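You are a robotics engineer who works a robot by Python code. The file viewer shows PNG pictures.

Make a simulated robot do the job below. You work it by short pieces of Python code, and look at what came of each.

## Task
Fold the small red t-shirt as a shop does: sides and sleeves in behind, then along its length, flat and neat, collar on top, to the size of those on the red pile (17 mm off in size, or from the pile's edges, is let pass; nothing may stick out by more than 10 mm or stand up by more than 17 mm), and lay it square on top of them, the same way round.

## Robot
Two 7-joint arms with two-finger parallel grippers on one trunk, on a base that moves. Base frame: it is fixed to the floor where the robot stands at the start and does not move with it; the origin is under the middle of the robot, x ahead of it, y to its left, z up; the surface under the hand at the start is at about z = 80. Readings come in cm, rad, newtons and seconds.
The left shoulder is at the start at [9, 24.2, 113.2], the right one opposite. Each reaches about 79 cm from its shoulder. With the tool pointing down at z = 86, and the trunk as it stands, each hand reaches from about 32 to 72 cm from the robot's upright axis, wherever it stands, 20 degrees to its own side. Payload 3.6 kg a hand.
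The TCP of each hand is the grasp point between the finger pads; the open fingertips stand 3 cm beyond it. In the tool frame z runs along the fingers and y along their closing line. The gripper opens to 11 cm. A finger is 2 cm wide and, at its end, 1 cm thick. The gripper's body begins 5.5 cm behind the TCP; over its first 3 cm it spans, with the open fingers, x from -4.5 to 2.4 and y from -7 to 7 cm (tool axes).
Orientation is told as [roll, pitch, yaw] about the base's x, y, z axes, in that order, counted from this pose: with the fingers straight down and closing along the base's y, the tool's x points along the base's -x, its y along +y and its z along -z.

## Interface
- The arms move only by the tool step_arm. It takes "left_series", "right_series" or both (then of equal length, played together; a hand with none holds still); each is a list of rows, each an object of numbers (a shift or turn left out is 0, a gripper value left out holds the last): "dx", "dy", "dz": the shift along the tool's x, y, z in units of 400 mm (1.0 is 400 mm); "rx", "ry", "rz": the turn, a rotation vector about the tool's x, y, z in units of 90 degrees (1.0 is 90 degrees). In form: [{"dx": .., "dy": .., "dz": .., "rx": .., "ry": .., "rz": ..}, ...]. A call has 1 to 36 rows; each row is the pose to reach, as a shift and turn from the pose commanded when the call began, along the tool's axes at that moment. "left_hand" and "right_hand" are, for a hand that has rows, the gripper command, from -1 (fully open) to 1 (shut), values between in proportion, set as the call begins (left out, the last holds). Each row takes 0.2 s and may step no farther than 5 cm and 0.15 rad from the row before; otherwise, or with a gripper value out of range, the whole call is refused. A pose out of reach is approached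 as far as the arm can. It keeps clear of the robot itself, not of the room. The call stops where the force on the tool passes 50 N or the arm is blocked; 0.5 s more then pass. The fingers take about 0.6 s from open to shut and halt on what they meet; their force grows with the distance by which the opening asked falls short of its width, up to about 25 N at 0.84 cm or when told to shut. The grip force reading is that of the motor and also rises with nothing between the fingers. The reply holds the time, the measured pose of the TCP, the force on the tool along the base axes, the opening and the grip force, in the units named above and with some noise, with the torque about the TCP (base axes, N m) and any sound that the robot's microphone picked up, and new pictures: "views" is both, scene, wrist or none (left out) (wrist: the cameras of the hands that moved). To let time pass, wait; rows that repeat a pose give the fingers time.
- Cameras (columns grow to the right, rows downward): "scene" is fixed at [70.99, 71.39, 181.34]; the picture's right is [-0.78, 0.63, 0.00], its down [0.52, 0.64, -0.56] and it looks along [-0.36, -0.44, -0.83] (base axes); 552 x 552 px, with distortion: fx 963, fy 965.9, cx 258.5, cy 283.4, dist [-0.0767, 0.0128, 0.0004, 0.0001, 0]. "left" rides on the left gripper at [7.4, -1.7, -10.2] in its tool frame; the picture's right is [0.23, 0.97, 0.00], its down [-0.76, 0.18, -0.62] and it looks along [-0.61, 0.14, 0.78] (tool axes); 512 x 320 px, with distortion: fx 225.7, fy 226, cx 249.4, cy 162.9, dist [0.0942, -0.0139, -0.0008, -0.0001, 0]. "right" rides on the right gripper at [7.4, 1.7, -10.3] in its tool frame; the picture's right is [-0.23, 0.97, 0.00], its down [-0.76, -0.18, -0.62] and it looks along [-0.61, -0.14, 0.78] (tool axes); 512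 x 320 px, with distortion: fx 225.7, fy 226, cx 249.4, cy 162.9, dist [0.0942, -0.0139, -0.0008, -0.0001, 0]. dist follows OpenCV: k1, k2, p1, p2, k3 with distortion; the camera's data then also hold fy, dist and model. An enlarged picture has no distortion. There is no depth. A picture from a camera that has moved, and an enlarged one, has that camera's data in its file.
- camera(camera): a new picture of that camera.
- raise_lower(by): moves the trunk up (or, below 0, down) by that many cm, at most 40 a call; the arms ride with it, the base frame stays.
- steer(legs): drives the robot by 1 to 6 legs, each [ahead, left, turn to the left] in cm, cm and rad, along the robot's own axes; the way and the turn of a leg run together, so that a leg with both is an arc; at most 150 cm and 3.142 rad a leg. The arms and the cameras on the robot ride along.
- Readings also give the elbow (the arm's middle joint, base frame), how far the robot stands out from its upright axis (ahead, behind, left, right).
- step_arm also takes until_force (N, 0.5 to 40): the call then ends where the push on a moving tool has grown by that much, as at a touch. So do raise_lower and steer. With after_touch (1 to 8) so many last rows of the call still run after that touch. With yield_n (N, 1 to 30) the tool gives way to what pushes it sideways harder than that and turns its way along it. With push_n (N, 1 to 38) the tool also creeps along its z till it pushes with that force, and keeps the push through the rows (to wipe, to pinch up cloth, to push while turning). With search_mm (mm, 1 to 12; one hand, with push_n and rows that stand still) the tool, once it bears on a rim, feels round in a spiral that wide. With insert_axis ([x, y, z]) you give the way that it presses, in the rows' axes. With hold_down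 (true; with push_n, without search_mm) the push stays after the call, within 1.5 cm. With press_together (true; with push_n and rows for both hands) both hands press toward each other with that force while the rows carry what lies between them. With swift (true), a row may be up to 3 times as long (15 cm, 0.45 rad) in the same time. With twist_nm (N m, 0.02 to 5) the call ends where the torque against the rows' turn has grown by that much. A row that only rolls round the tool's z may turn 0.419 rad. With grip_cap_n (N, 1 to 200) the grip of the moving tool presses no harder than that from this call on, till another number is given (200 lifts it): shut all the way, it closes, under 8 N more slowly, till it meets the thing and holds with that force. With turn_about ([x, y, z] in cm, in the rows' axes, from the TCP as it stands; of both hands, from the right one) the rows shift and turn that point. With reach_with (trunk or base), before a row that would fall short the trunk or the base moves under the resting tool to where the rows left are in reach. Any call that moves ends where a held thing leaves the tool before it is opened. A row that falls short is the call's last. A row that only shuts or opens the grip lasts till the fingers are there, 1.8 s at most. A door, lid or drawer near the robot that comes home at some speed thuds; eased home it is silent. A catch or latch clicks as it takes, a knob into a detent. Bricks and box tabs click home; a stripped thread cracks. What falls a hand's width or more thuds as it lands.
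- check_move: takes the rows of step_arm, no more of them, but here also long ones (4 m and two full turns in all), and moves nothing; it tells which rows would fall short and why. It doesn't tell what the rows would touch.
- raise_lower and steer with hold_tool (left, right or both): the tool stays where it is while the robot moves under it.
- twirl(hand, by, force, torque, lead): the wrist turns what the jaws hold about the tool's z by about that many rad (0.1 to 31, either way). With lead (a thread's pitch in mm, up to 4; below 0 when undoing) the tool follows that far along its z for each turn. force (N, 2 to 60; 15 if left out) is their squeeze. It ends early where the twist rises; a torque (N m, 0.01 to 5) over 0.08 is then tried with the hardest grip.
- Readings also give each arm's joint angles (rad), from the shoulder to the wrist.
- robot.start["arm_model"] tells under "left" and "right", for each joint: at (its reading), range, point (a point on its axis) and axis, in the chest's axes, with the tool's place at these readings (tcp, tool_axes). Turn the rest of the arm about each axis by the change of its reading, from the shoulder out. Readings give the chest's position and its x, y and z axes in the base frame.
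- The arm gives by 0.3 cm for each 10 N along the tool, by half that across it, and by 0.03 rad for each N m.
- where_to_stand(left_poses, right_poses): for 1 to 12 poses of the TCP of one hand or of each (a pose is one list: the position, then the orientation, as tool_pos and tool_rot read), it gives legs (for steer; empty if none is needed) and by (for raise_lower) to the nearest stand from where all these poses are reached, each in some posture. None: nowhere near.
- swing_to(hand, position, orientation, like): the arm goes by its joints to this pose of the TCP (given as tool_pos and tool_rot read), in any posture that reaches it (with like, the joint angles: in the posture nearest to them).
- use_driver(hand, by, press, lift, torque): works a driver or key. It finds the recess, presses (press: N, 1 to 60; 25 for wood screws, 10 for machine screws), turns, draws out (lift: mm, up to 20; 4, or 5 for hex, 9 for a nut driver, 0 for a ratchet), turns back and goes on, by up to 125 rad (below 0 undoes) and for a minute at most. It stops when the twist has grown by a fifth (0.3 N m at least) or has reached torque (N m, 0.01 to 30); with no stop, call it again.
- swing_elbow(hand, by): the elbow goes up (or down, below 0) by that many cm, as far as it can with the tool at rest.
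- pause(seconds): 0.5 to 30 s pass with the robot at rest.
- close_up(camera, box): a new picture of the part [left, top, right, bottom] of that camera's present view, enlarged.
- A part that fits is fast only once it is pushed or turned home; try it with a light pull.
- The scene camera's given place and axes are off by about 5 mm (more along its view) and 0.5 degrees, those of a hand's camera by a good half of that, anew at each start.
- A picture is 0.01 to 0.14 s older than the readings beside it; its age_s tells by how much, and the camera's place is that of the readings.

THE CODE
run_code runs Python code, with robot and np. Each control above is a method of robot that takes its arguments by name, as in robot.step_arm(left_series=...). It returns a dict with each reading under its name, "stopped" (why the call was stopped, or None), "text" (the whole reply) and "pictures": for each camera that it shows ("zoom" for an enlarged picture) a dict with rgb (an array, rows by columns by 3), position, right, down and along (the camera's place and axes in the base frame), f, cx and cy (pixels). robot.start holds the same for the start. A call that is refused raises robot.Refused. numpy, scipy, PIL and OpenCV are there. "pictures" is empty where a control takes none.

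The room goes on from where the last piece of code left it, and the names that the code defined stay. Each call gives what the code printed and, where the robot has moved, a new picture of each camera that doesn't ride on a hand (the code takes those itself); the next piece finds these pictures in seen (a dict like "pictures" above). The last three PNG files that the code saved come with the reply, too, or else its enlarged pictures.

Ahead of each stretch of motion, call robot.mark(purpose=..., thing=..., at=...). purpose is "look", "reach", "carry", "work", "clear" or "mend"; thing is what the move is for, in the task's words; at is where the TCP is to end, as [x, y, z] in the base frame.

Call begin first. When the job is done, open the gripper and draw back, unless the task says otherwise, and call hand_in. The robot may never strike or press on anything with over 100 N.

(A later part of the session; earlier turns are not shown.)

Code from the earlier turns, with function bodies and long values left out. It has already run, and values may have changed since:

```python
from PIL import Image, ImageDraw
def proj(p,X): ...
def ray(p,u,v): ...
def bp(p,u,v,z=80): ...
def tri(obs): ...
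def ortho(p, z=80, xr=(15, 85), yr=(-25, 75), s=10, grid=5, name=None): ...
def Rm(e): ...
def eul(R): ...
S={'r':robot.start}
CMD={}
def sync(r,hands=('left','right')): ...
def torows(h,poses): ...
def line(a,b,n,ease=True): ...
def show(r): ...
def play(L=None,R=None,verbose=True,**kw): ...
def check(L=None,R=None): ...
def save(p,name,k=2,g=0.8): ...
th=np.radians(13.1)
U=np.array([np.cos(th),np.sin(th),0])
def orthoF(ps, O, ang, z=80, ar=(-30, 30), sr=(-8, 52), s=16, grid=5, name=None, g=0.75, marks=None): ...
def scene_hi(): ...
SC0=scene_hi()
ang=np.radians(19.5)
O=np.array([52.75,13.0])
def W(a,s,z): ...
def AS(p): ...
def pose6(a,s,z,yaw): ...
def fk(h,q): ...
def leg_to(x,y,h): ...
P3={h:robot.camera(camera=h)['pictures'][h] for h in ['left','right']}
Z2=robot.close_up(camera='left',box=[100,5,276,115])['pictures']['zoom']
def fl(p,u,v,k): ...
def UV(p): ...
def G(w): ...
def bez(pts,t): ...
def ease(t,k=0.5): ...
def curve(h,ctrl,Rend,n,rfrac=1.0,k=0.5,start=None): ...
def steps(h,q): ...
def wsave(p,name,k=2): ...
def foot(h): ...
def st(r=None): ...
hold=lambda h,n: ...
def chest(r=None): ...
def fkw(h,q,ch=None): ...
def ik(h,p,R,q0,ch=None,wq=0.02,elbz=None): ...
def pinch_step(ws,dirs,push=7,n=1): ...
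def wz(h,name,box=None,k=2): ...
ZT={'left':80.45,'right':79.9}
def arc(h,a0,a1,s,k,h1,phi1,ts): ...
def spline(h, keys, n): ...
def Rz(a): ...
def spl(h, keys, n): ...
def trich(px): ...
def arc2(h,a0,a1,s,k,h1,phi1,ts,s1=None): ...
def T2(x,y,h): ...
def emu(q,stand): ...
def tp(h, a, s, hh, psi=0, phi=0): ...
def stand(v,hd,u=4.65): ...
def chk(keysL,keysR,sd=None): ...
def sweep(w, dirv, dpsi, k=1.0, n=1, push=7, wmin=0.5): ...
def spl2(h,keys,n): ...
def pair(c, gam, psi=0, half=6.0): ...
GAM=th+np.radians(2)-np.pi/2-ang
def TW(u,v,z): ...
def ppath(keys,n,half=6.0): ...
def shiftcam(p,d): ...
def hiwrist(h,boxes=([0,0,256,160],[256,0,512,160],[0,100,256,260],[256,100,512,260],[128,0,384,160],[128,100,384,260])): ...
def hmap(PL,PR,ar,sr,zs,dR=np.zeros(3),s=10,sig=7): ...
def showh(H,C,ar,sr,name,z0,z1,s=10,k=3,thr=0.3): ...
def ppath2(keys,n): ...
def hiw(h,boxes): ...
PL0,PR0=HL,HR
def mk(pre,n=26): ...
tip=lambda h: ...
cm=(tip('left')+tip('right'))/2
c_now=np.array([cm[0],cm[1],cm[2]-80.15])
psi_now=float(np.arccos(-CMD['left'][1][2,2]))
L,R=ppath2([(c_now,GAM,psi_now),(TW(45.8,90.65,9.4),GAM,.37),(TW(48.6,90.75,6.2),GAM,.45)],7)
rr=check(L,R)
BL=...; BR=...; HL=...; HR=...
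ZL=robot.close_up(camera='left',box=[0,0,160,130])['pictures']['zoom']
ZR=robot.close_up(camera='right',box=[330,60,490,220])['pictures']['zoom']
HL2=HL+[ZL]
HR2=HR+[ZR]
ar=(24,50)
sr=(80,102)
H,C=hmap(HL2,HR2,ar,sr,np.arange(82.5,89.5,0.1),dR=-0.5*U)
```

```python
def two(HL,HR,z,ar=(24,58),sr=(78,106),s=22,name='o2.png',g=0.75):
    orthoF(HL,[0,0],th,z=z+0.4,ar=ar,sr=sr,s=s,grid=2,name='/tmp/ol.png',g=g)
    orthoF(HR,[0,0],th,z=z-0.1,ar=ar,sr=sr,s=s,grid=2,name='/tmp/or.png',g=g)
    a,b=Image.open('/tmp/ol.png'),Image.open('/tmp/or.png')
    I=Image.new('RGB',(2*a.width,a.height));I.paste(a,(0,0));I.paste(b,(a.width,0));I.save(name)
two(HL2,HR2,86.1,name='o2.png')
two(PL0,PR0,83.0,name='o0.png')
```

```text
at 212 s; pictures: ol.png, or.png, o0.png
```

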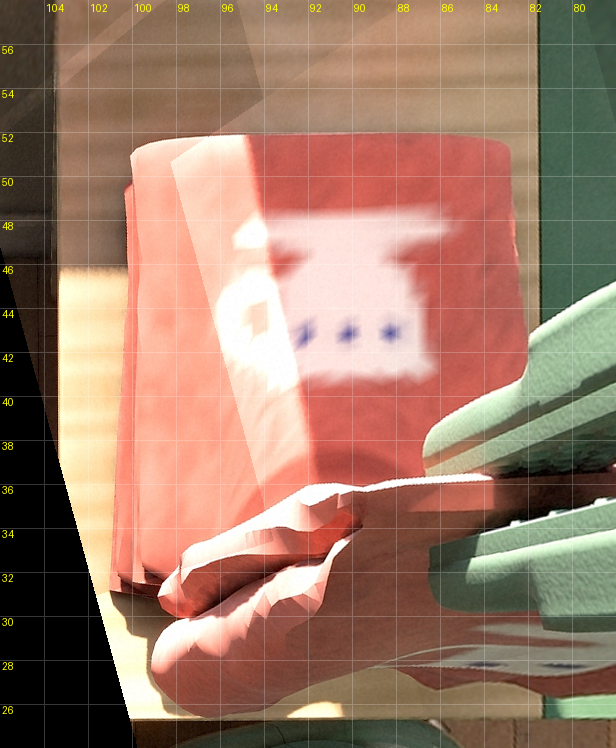

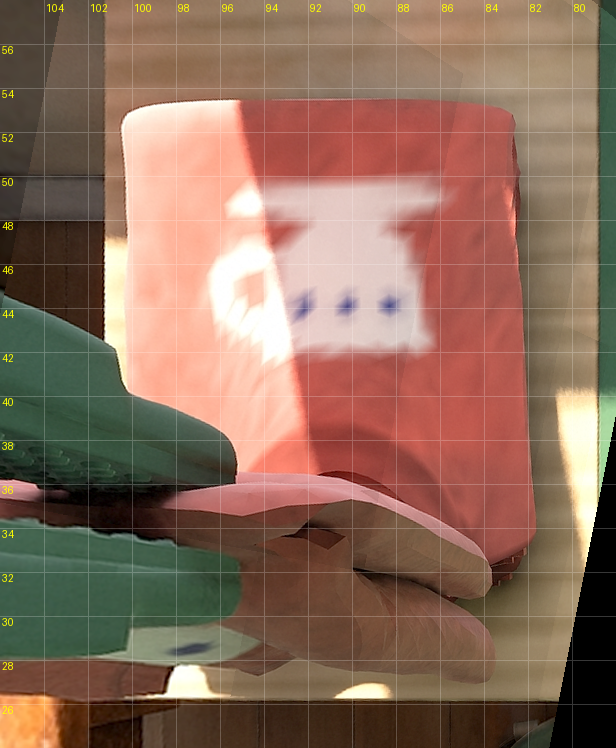

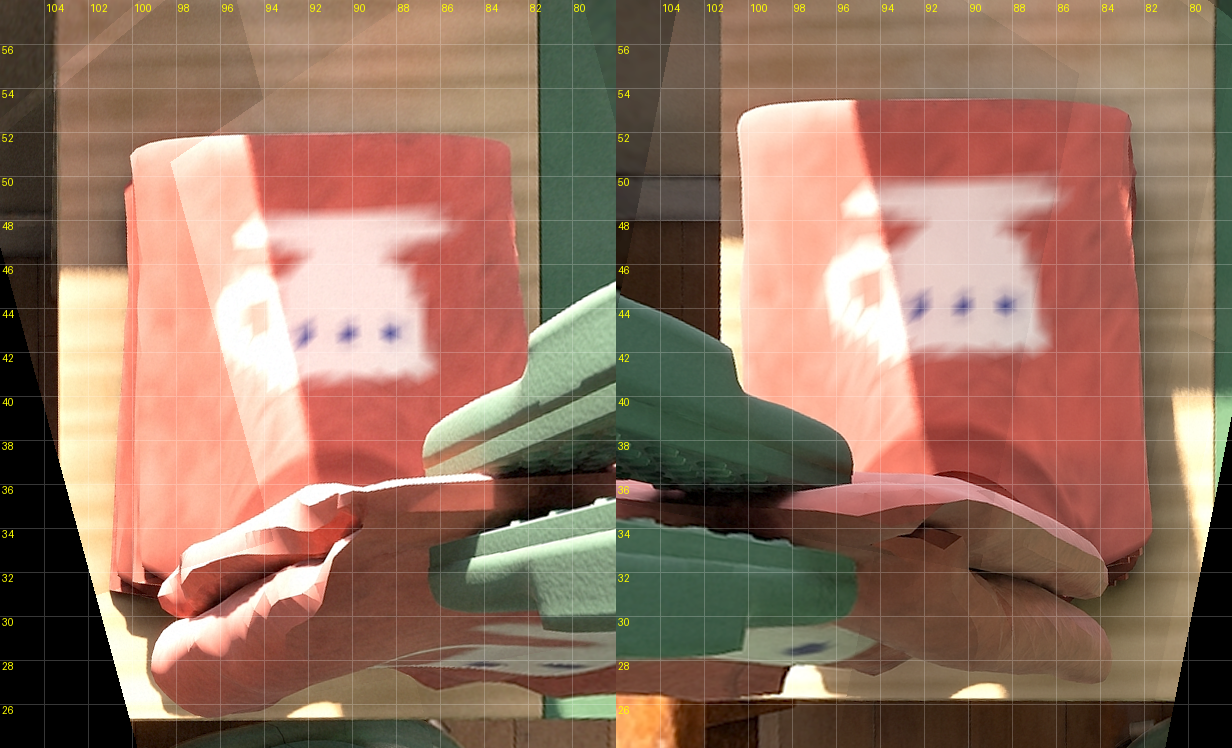

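```python
def two(HL,HR,z,ar=(24,58),sr=(78,106),s=22,name='o2.png',g=0.75,marks=None):
    ims=[]
    for ps,zz in ((HL,z+0.4),(HR,z-0.1)):
        orthoF(ps,[0,0],th,z=zz,ar=ar,sr=sr,s=s,grid=2,name=name,g=g,marks=marks);ims.append(Image.open(name).copy())
    a,b=ims
    I=Image.new('RGB',(2*a.width,a.height));I.paste(a,(0,0));I.paste(b,(a.width,0));I.save(name)
two(HL2,HR2,86.1,name='o2.png')
```

```text
at 212 s; pictures: o2.png
```

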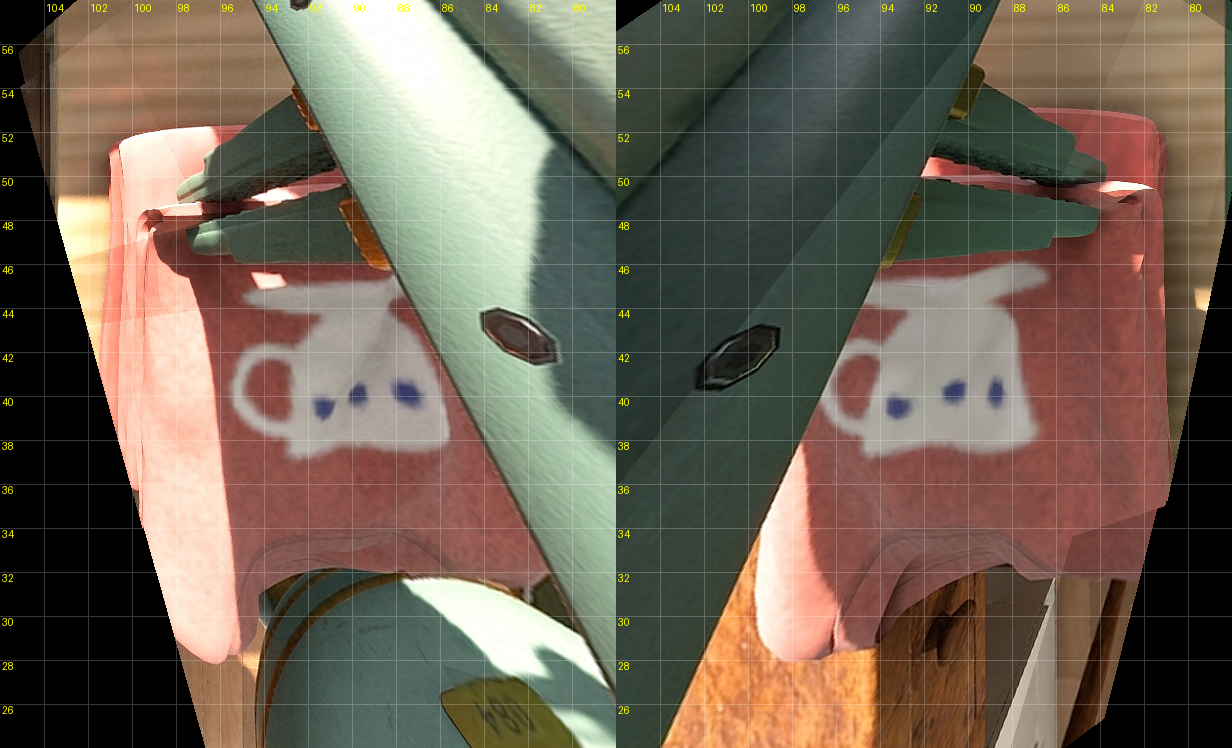

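```python
L,R=ppath2([(TW(48.6,90.75,6.2),GAM,.45),(TW(50.7,90.85,5.2),GAM,.45)],4)
rr=check(L,R)
rel=[(TW(50.7,90.85,5.2),GAM,.45),(TW(51.5,90.88,5.2),GAM,.38),(TW(53.7,90.95,5.2),GAM,.27),(TW(55.7,91.0,5.7),GAM,.14),(TW(56,91.0,9.5),GAM,0)]
L2,R2=ppath2(rel,14);check(L+L2,R+R2)
if 'every row' in rr['text']:
    r=play(L,R,verbose=False)
    print(r['stopped'],[ (UV(r[h+'_tool_pos']),r[h+'_width'],r[h+'_wrist_force']) for h in ('left','right')])
    HL=hiw('left',BL+[[0,0,160,130]]);HR=hiw('right',BR+[[330,0,490,200]]);PL3,PR3=HL,HR
    two(HL,HR,86.0,name='o2.png')
    wsave(HL[0],'l.png');wsave(HR[0],'r.png')
```

```text
every row is in reach
every row is in reach
None [(array([51.55, 96.76, 88.28]), 0.72, [-0.4, -0.7, 0.0]), (array([52.36, 84.86, 87.85]), 0.77, [0.0, 0.0, 0.5])]
at 217 s; pictures: scene, o2.png, l.png, r.png
```

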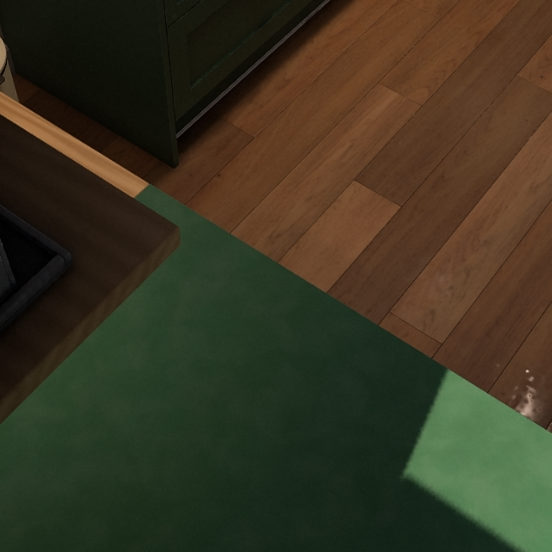

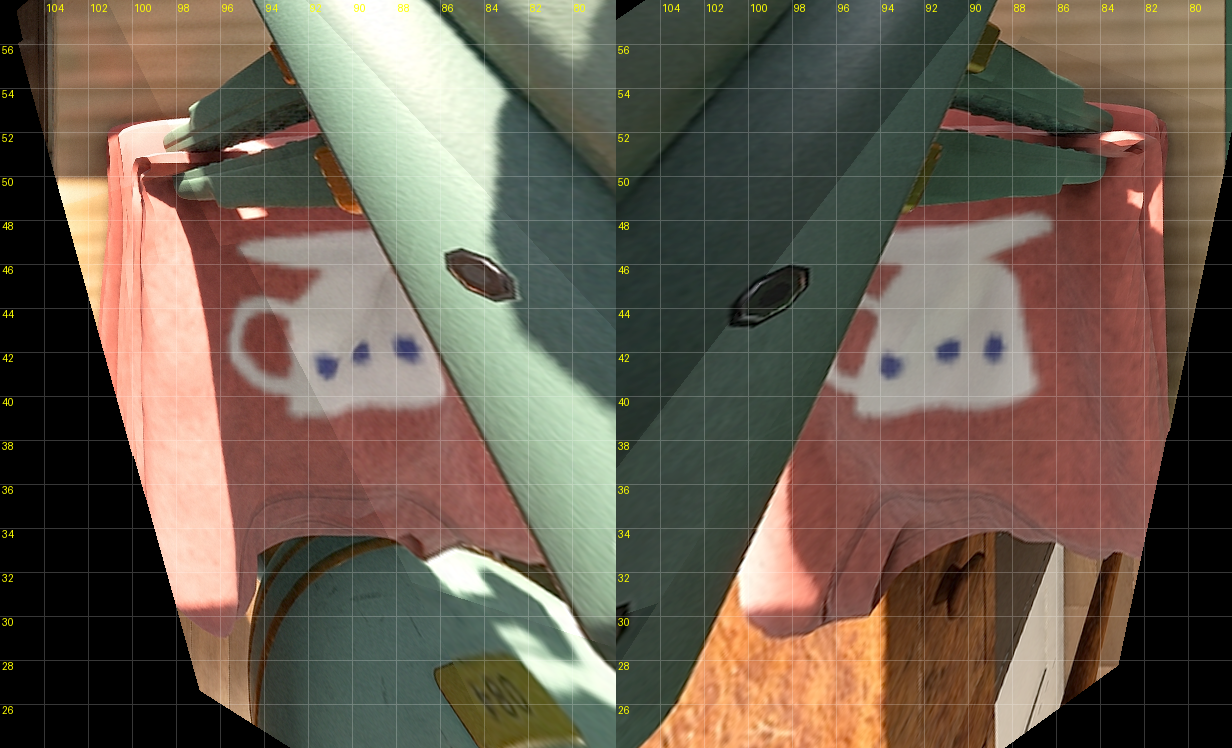

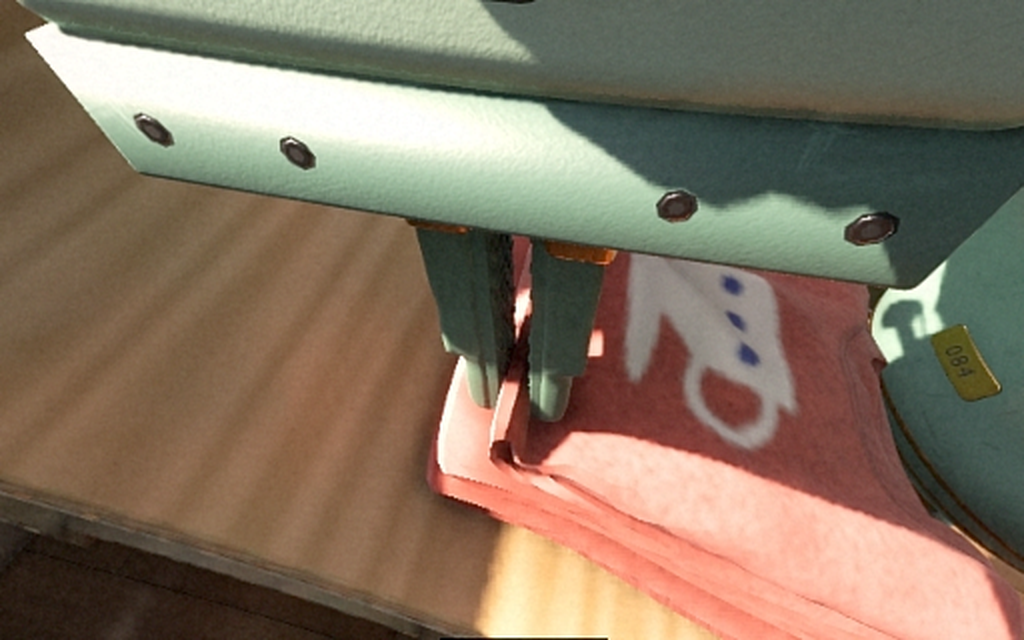

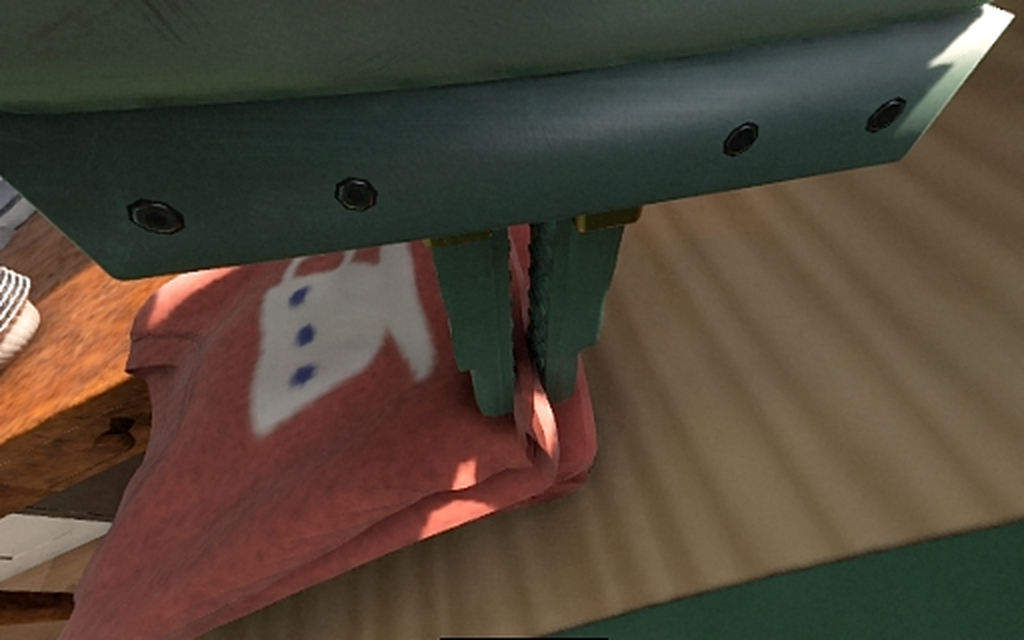

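```python
rel=[(TW(50.7,90.85,5.2),GAM,.45),(TW(51.4,90.88,5.3),GAM,.38),(TW(53.4,90.95,5.5),GAM,.27),(TW(55.2,91.0,6.2),GAM,.14),(TW(54.8,91.0,10),GAM,0.04)]
L2,R2=ppath2(rel,14)
L3,R3=ppath2([(TW(54.8,91.0,10),GAM,0.04),(TW(50,90.9,14),GAM,0),(TW(43,90.7,15),GAM,0)],8)
rr=check(L2+L3,R2+R3)
if 'every row' in rr['text']:
    robot.mark(purpose='clear',thing='folded small red t-shirt on the pile',at=[float(x) for x in (L3[-1][0]+R3[-1][0])/2])
    r=play(L2+L3,R2+R3,verbose=False,left_hand=G(2.8),right_hand=G(2.8))
    print(r['stopped'],[ (UV(r[h+'_tool_pos']),r[h+'_width'],r[h+'_wrist_force']) for h in ('left','right')])
    BL=[[110,0,400,215],[120,0,270,110],[250,0,400,110]]
    BR=[[100,0,370,220],[220,0,370,130],[100,30,250,160]]
    HL=hiw('left',BL);HR=hiw('right',BR);PL4,PR4=HL,HR
    two(HL,HR,85.5,name='o2.png')
    wsave(HL[0],'l.png');wsave(HR[0],'r.png')
```

```text
every row is in reach
None [(array([42.56, 96.64, 98.35]), 2.83, [-0.1, -0.2, -0.1]), (array([43.4 , 84.64, 97.87]), 2.76, [-0.2, -0.2, 0.3])]
at 222 s; pictures: scene, o2.png, l.png, r.png
```

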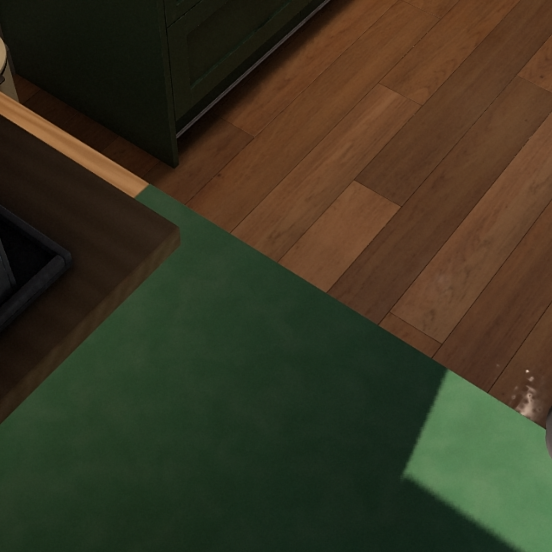

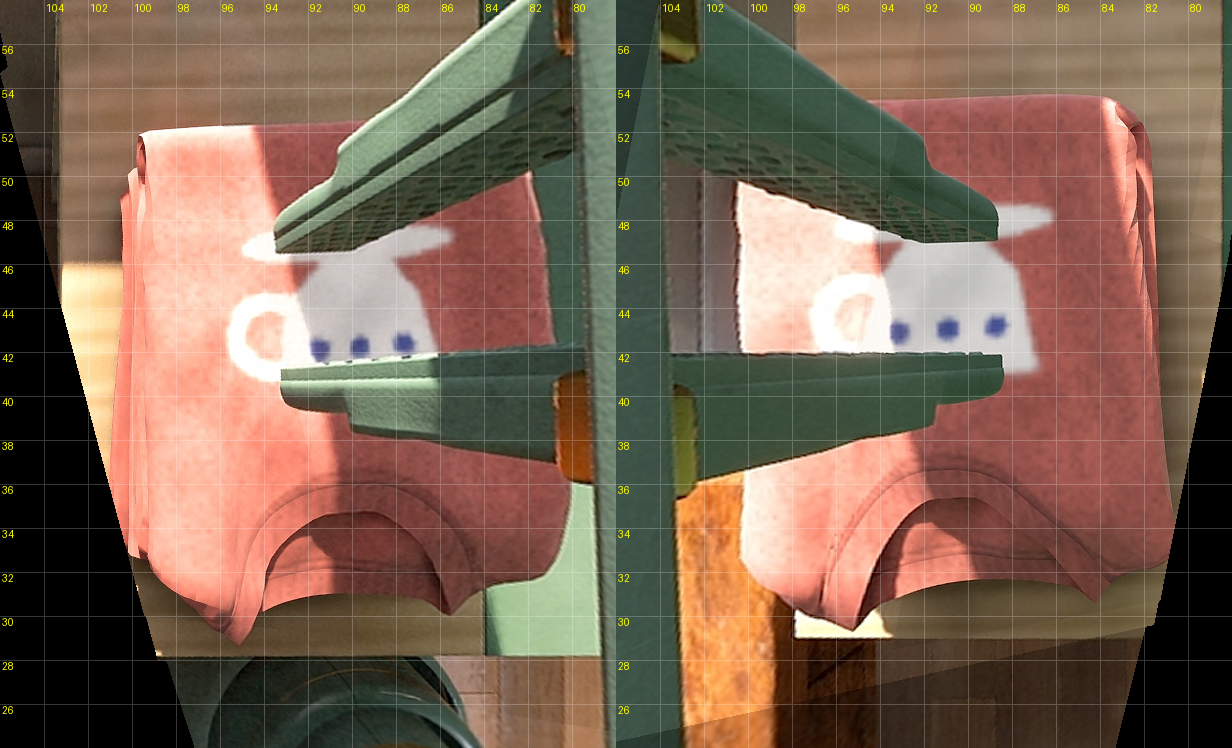

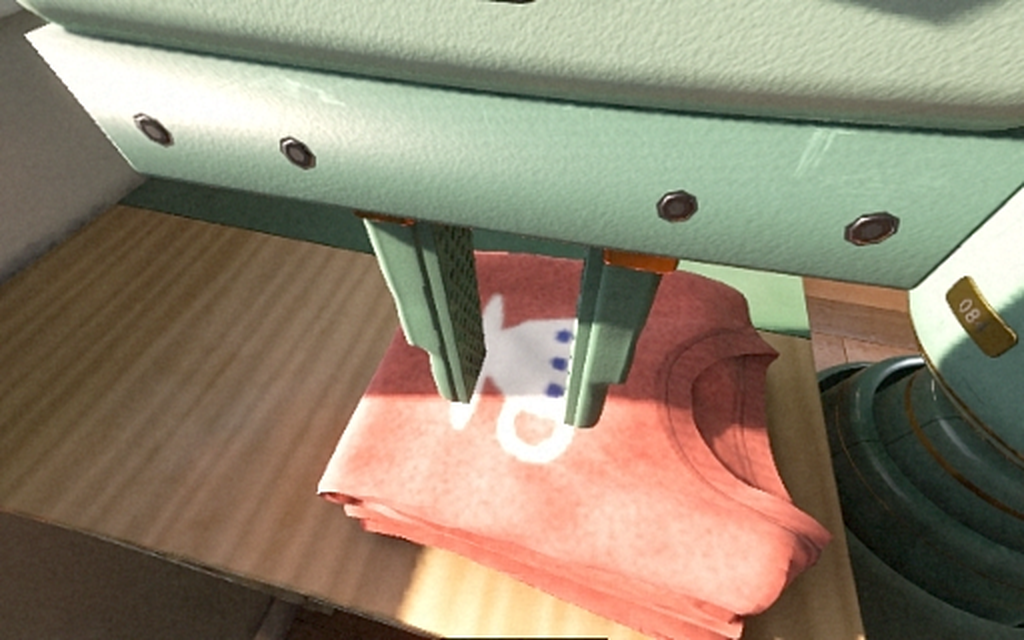

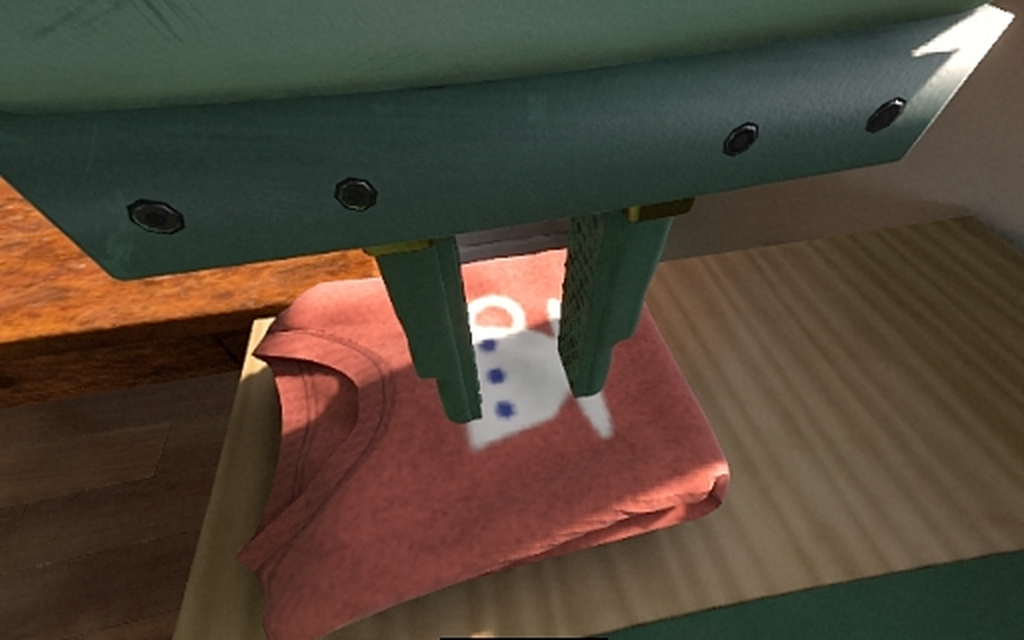

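```python
def tiles(h,x0,y0,x1,y1,w=104,hh=65):
    out=[robot.camera(camera=h)['pictures'][h]]
    nx=int(np.ceil((x1-x0-w)/(w*0.9)))+1;ny=int(np.ceil((y1-y0-hh)/(hh*0.85)))+1
    for y in np.linspace(y0,y1-hh,ny):
        for x in np.linspace(x0,x1-w,nx):
            out.append(robot.close_up(camera=h,box=[int(x),int(y),int(x)+w,int(y)+hh])['pictures']['zoom'])
    return out
HL=tiles('left',90,0,360,200,w=144,hh=90);HR=tiles('right',140,0,400,200,w=144,hh=90)
PL5,PR5=HL,HR
print(len(HL),len(HR),UV(HL[0]['position']),UV(HR[0]['position']))
ar=(26,56);sr=(78,104)
H,C=hmap(HL,HR,ar,sr,np.arange(82.5,88.5,0.1),dR=-0.8*U)
showh(H,C,ar,sr,'h.png',80,88)
two(HL,HR,86.3,ar=(26,56),sr=(78,104),s=26,name='o2.png')
```

```text
7 7 [ 40.55 103.94 108.62] [ 41.94  77.19 108.07]
at 222 s; pictures: h.png, o2.png
```

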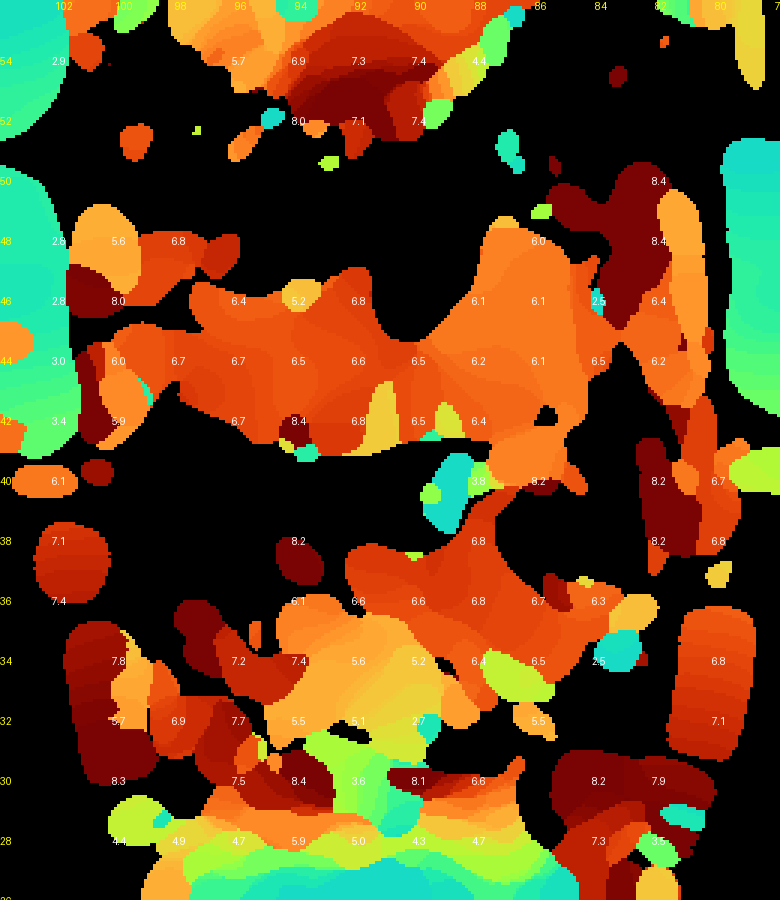

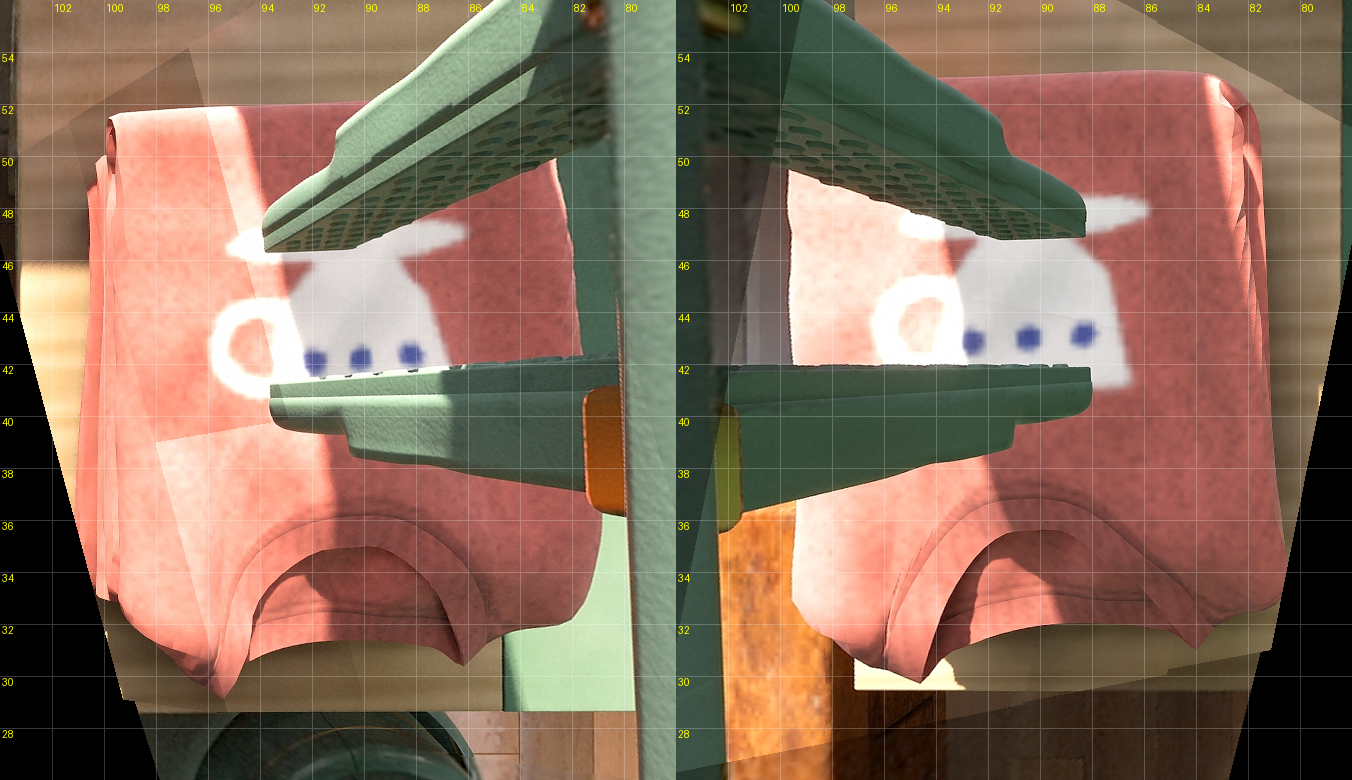

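```python
def ispic(p): return isinstance(p,dict) and 'rgb' in p and 'position' in p
found=[]
def walk(n,x,d=0):
    if ispic(x): found.append((n,x));return
    if d>3: return
    if isinstance(x,dict):
        for k,v in list(x.items()): walk(f'{n}[{k!r}]',v,d+1)
    elif isinstance(x,(list,tuple)) and len(x)<40:
        for i,v in enumerate(x): walk(f'{n}[{i}]',v,d+1)
for n,x in list(globals().items()):
    if n in('found',) or n.startswith('_'): continue
    walk(n,x)
seenid=set()
for n,p in found:
    if id(p) in seenid: continue
    seenid.add(id(p))
    X=TW(41,91,83)
    uv=proj(p,np.array(X)[None,None])[0,0]
    d=(np.array(X)-p['position'])@np.array(p['along'])
    if d>0 and 0<uv[0]<p['rgb'].shape[1] and 0<uv[1]<p['rgb'].shape[0] and not n.startswith(('PL','PR','HL','HR')):
        print(n,UV(p['position']),round(p['f']),np.round(uv))
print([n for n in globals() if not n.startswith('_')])
```

```text
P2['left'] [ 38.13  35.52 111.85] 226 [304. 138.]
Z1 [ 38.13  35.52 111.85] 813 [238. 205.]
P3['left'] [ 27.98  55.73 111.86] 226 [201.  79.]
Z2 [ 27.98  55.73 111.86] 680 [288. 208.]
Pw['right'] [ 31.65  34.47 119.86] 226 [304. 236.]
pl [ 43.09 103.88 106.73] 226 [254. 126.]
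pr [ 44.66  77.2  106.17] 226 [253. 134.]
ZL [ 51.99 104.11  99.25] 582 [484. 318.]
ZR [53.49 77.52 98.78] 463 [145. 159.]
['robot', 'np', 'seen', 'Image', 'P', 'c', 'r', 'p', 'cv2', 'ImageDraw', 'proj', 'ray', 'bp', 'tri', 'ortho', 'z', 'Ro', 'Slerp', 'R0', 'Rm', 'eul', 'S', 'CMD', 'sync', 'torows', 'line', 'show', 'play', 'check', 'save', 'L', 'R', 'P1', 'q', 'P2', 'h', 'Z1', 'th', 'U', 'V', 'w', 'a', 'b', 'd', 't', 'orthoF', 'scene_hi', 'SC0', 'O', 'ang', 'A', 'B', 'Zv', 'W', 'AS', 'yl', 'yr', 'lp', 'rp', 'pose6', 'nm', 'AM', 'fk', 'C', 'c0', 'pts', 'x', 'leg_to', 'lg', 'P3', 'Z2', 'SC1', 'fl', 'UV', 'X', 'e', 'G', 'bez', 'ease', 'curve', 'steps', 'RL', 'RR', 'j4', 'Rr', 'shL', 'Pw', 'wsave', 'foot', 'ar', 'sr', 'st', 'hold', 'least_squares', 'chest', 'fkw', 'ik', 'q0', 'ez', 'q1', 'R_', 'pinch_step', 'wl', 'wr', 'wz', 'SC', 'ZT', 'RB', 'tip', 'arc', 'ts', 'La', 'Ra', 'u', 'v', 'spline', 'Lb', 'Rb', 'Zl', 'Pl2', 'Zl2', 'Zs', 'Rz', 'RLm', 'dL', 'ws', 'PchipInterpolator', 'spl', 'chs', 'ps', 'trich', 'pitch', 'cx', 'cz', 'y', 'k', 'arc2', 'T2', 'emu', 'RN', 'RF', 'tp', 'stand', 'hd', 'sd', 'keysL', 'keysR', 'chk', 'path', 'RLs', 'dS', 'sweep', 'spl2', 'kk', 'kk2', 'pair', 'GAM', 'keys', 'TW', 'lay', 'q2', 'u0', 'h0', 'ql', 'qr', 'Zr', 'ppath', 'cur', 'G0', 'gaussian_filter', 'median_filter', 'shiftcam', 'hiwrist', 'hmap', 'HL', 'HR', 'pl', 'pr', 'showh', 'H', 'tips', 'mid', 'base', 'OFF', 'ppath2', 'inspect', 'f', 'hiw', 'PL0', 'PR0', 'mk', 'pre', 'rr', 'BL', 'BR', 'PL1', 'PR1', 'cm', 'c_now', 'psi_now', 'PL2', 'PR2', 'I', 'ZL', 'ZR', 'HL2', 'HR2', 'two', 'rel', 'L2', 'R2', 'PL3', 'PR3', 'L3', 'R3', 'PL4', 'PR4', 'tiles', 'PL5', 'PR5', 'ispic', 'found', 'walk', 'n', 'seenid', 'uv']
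at 222 s; pictures: none, as the robot has not moved
```

```python
save(Z2,'z2.png',k=2)
orthoF([P3['left'],Z2],[0,0],th,z=83.4,ar=(24,58),sr=(78,106),s=24,grid=2,name='op.png')
orthoF(SC0,O,ang,z=80.2,ar=(-30,30),sr=(-8,52),s=16,grid=5,name='os.png')
```

```text
at 222 s; pictures: z2.png, op.png, os.png
```

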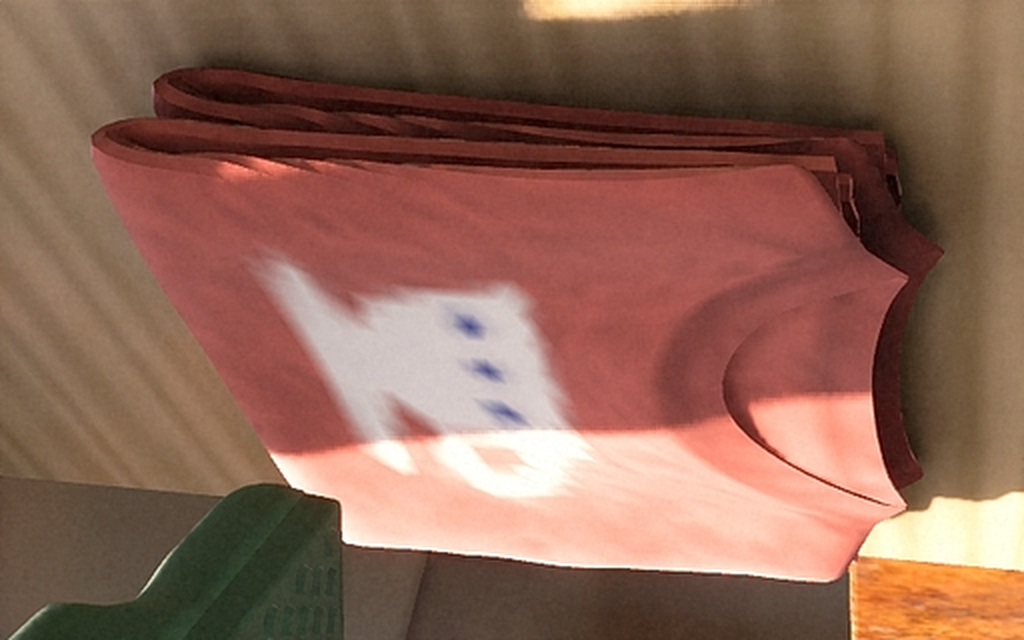

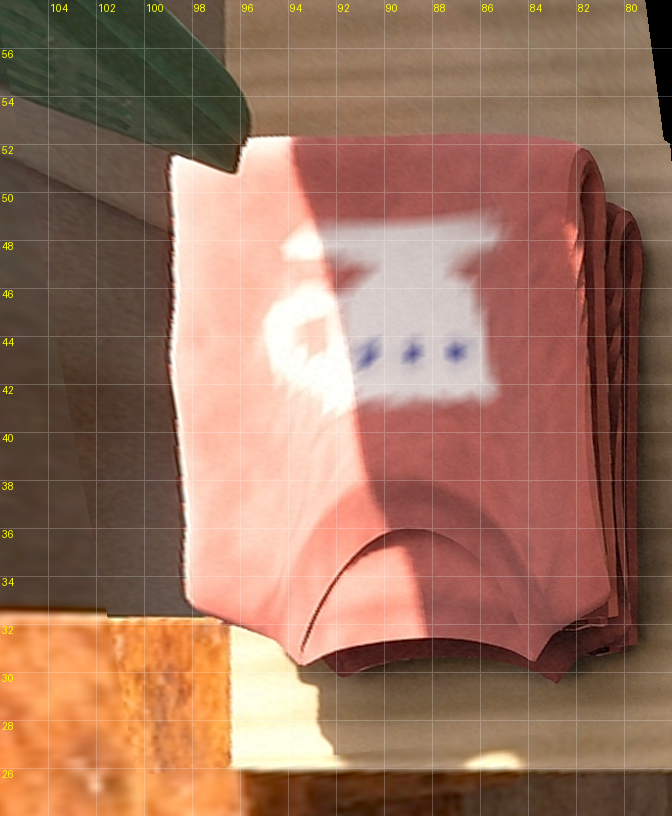

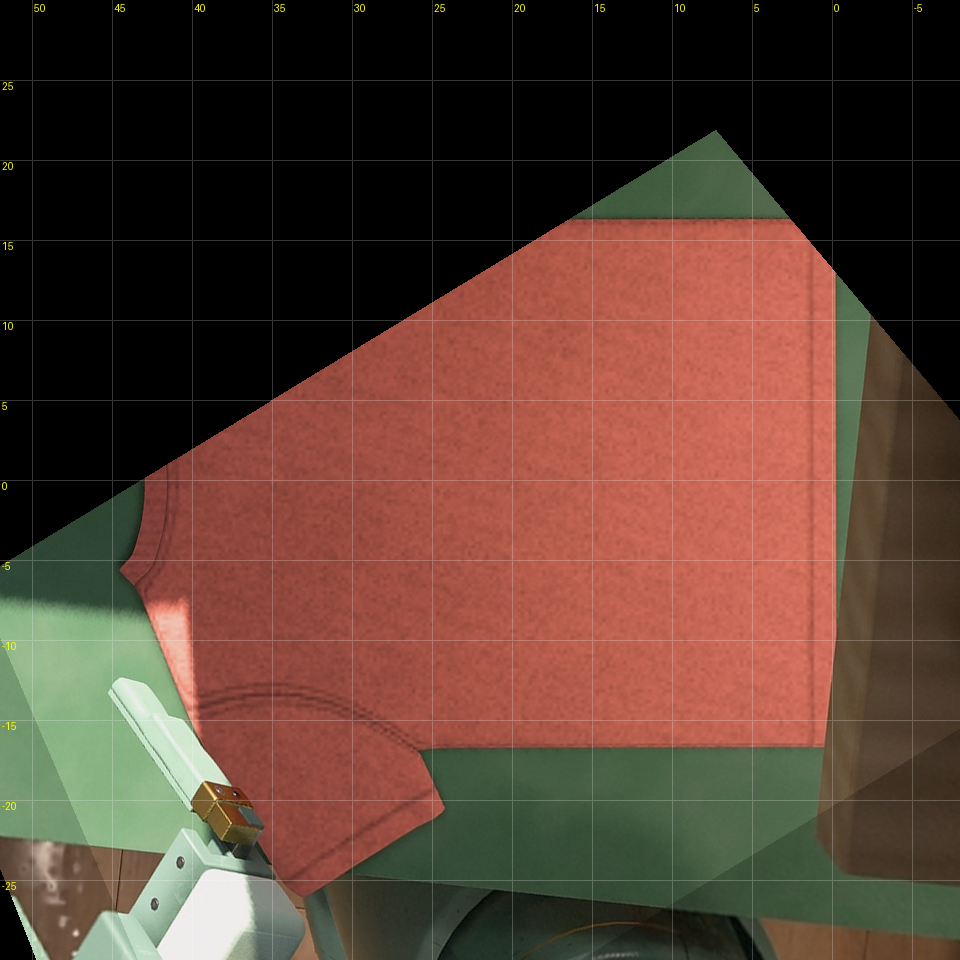

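```python
keys=[(TW(43,90.7,15),GAM,0),(TW(48.5,91.0,12.8),GAM,0),(TW(52.2,91.15,9.5),GAM,0),(TW(52.4,91.15,6.4),GAM,0)]
La,Ra=ppath2(keys,10)
Ld,Rd=ppath2([(TW(52.4,91.15,3.8),GAM,0),(TW(55.2,91.25,3.8),GAM,0)],3)
rr=check(La+Ld,Ra+Rd)
if 'every row' in rr['text']:
    robot.mark(purpose='mend',thing='small red t-shirt: shorten the collar half at the fold',at=[float(x) for x in (La[-1][0]+Ra[-1][0])/2])
    r=play(La[:5],Ra[:5],verbose=False,left_hand=G(6.4),right_hand=G(6.4))
    print(r['stopped'],[ (UV(r[h+'_tool_pos']),r[h+'_width'],r[h+'_wrist_force']) for h in ('left','right')])
    HL=tiles('left',30,0,330,200,w=144,hh=90);HR=tiles('right',180,0,470,200,w=144,hh=90)
    PL6,PR6=HL,HR
    print(UV(HL[0]['position']),UV(HR[0]['position']))
    ar=(26,56);sr=(78,104)
    H,C=hmap(HL,HR,ar,sr,np.arange(82.5,88.5,0.1),dR=-0.6*U)
    showh(H,C,ar,sr,'h.png',80,88)
    two(HL,HR,86.0,ar=(26,56),sr=(78,104),s=26,name='o2.png')
```

```text
every row is in reach
None [(array([50.42, 97.02, 94.62]), 6.43, [-0.3, 0.1, 0.0]), (array([51.34, 85.05, 94.1 ]), 6.36, [-0.1, -0.4, 0.3])]
[ 48.44 104.34 104.83] [ 49.91  77.65 104.32]
at 223 s; pictures: scene, h.png, o2.png
```

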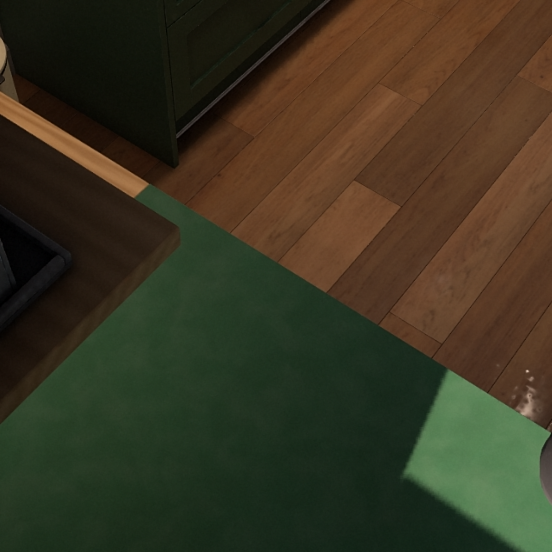

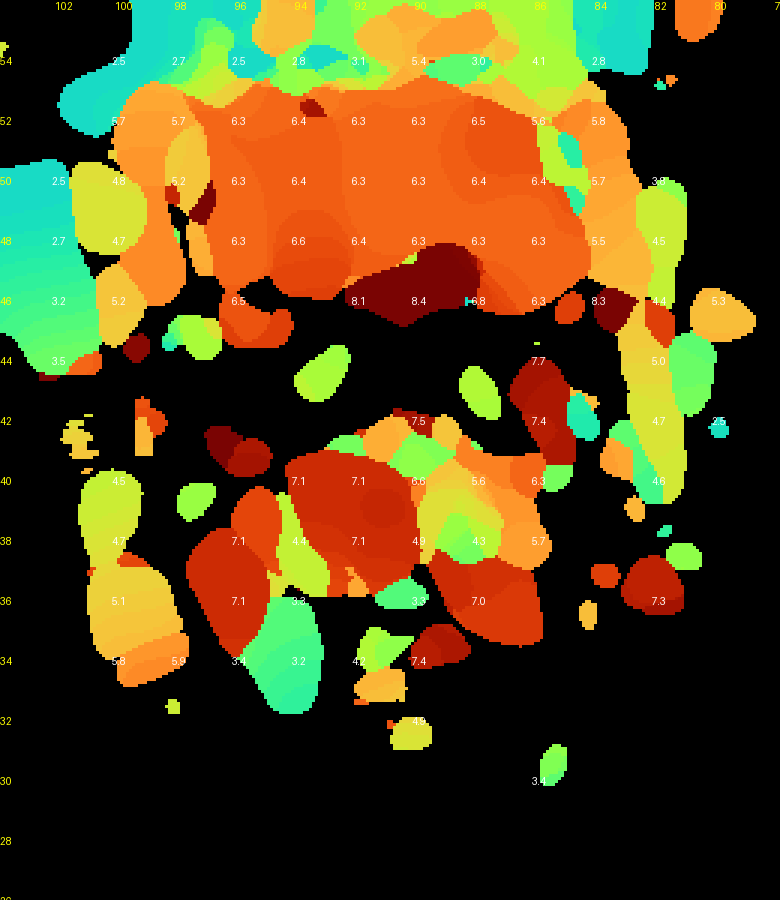

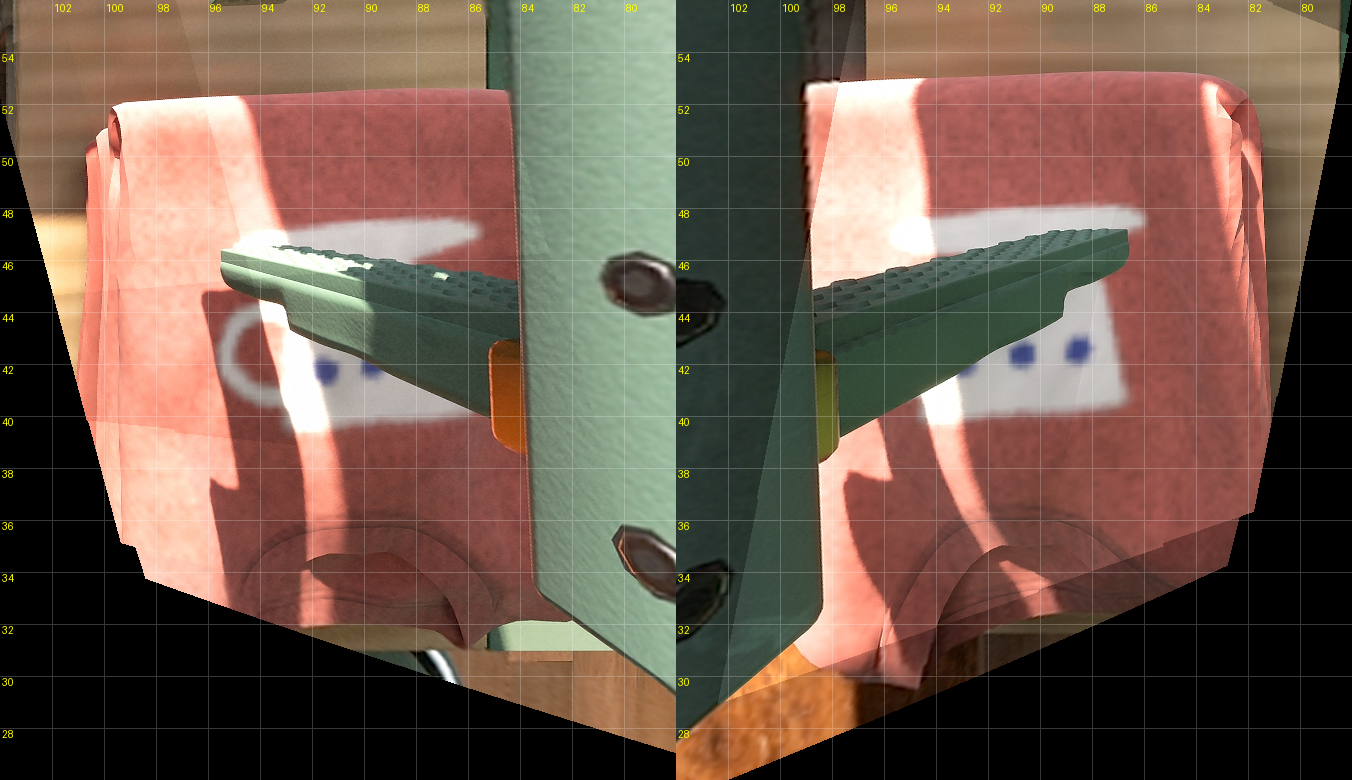

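```python
r=play(La[5:],Ra[5:],verbose=False)
r=play(hold('left',8),hold('right',8),push_n=3,verbose=False)
def rep(r=None):
    r=r or S['r']
    for h in ('left','right'):
        t=np.array(r[h+'_tool_pos'])+3*Rm(r[h+'_tool_rot'])[:,2]
        print(h,r['stopped'],'tip',UV(t)[:2],'h',round(t[2]-ZT[h],2),'w',r[h+'_width'],'F',r[h+'_wrist_force'])
rep()
pl=robot.camera(camera='left')['pictures']['left'];pr=robot.camera(camera='right')['pictures']['right']
PL7,PR7=pl,pr
wsave(pl,'l.png');wsave(pr,'r.png')
```

```text
left None tip [51.92 97.02] h 5.48 w 6.43 F [-0.4, 0.2, 0.0]
right None tip [52.86 85.06] h 5.6 w 6.36 F [-0.1, -0.3, 0.4]
at 227 s; pictures: scene, l.png, r.png
```

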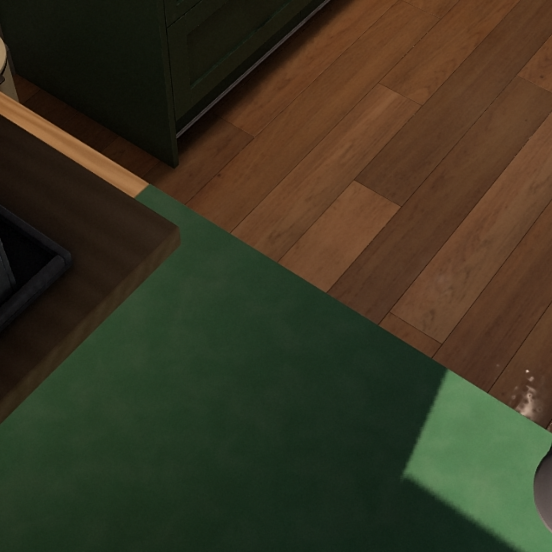

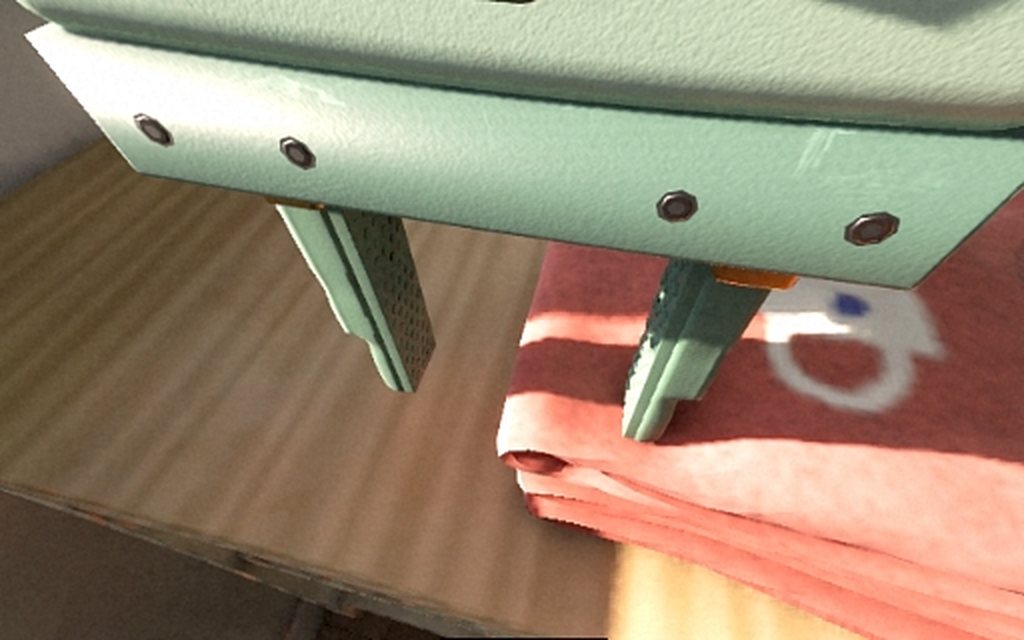

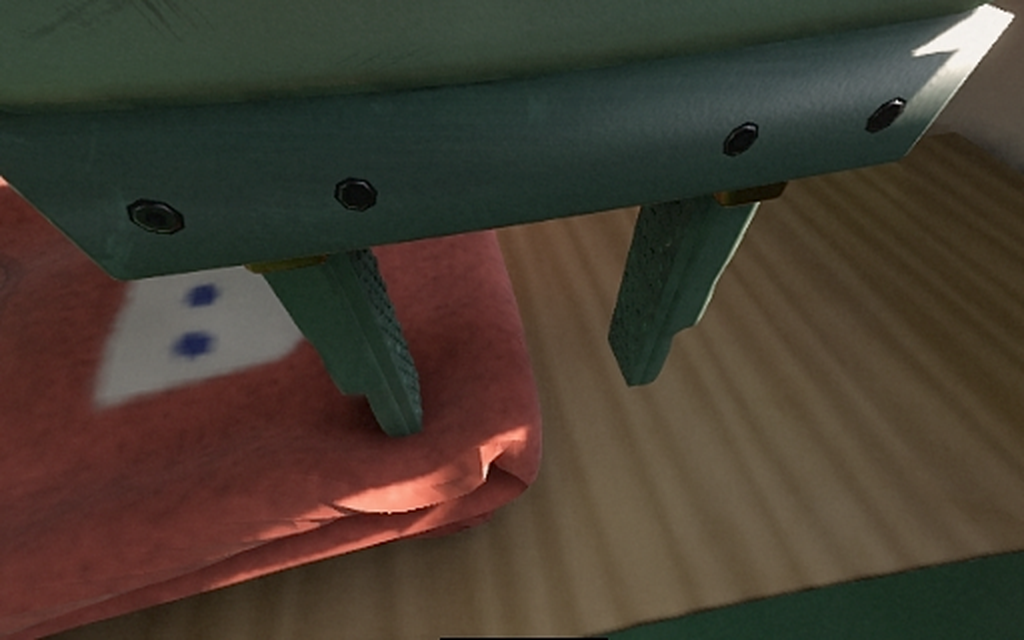

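```python
r=play(hold('left',13),hold('right',13),push_n=3.5,verbose=False);rep()
pl=robot.camera(camera='left')['pictures']['left'];pr=robot.camera(camera='right')['pictures']['right']
PL7,PR7=pl,pr
wsave(pl,'l.png');wsave(pr,'r.png')
```

```text
left None tip [51.89 97.02] h 4.82 w 6.43 F [0.2, 0.5, 2.4]
right None tip [52.86 85.08] h 5.01 w 6.36 F [0.1, -0.3, 2.7]
at 230 s; pictures: scene, l.png, r.png
```

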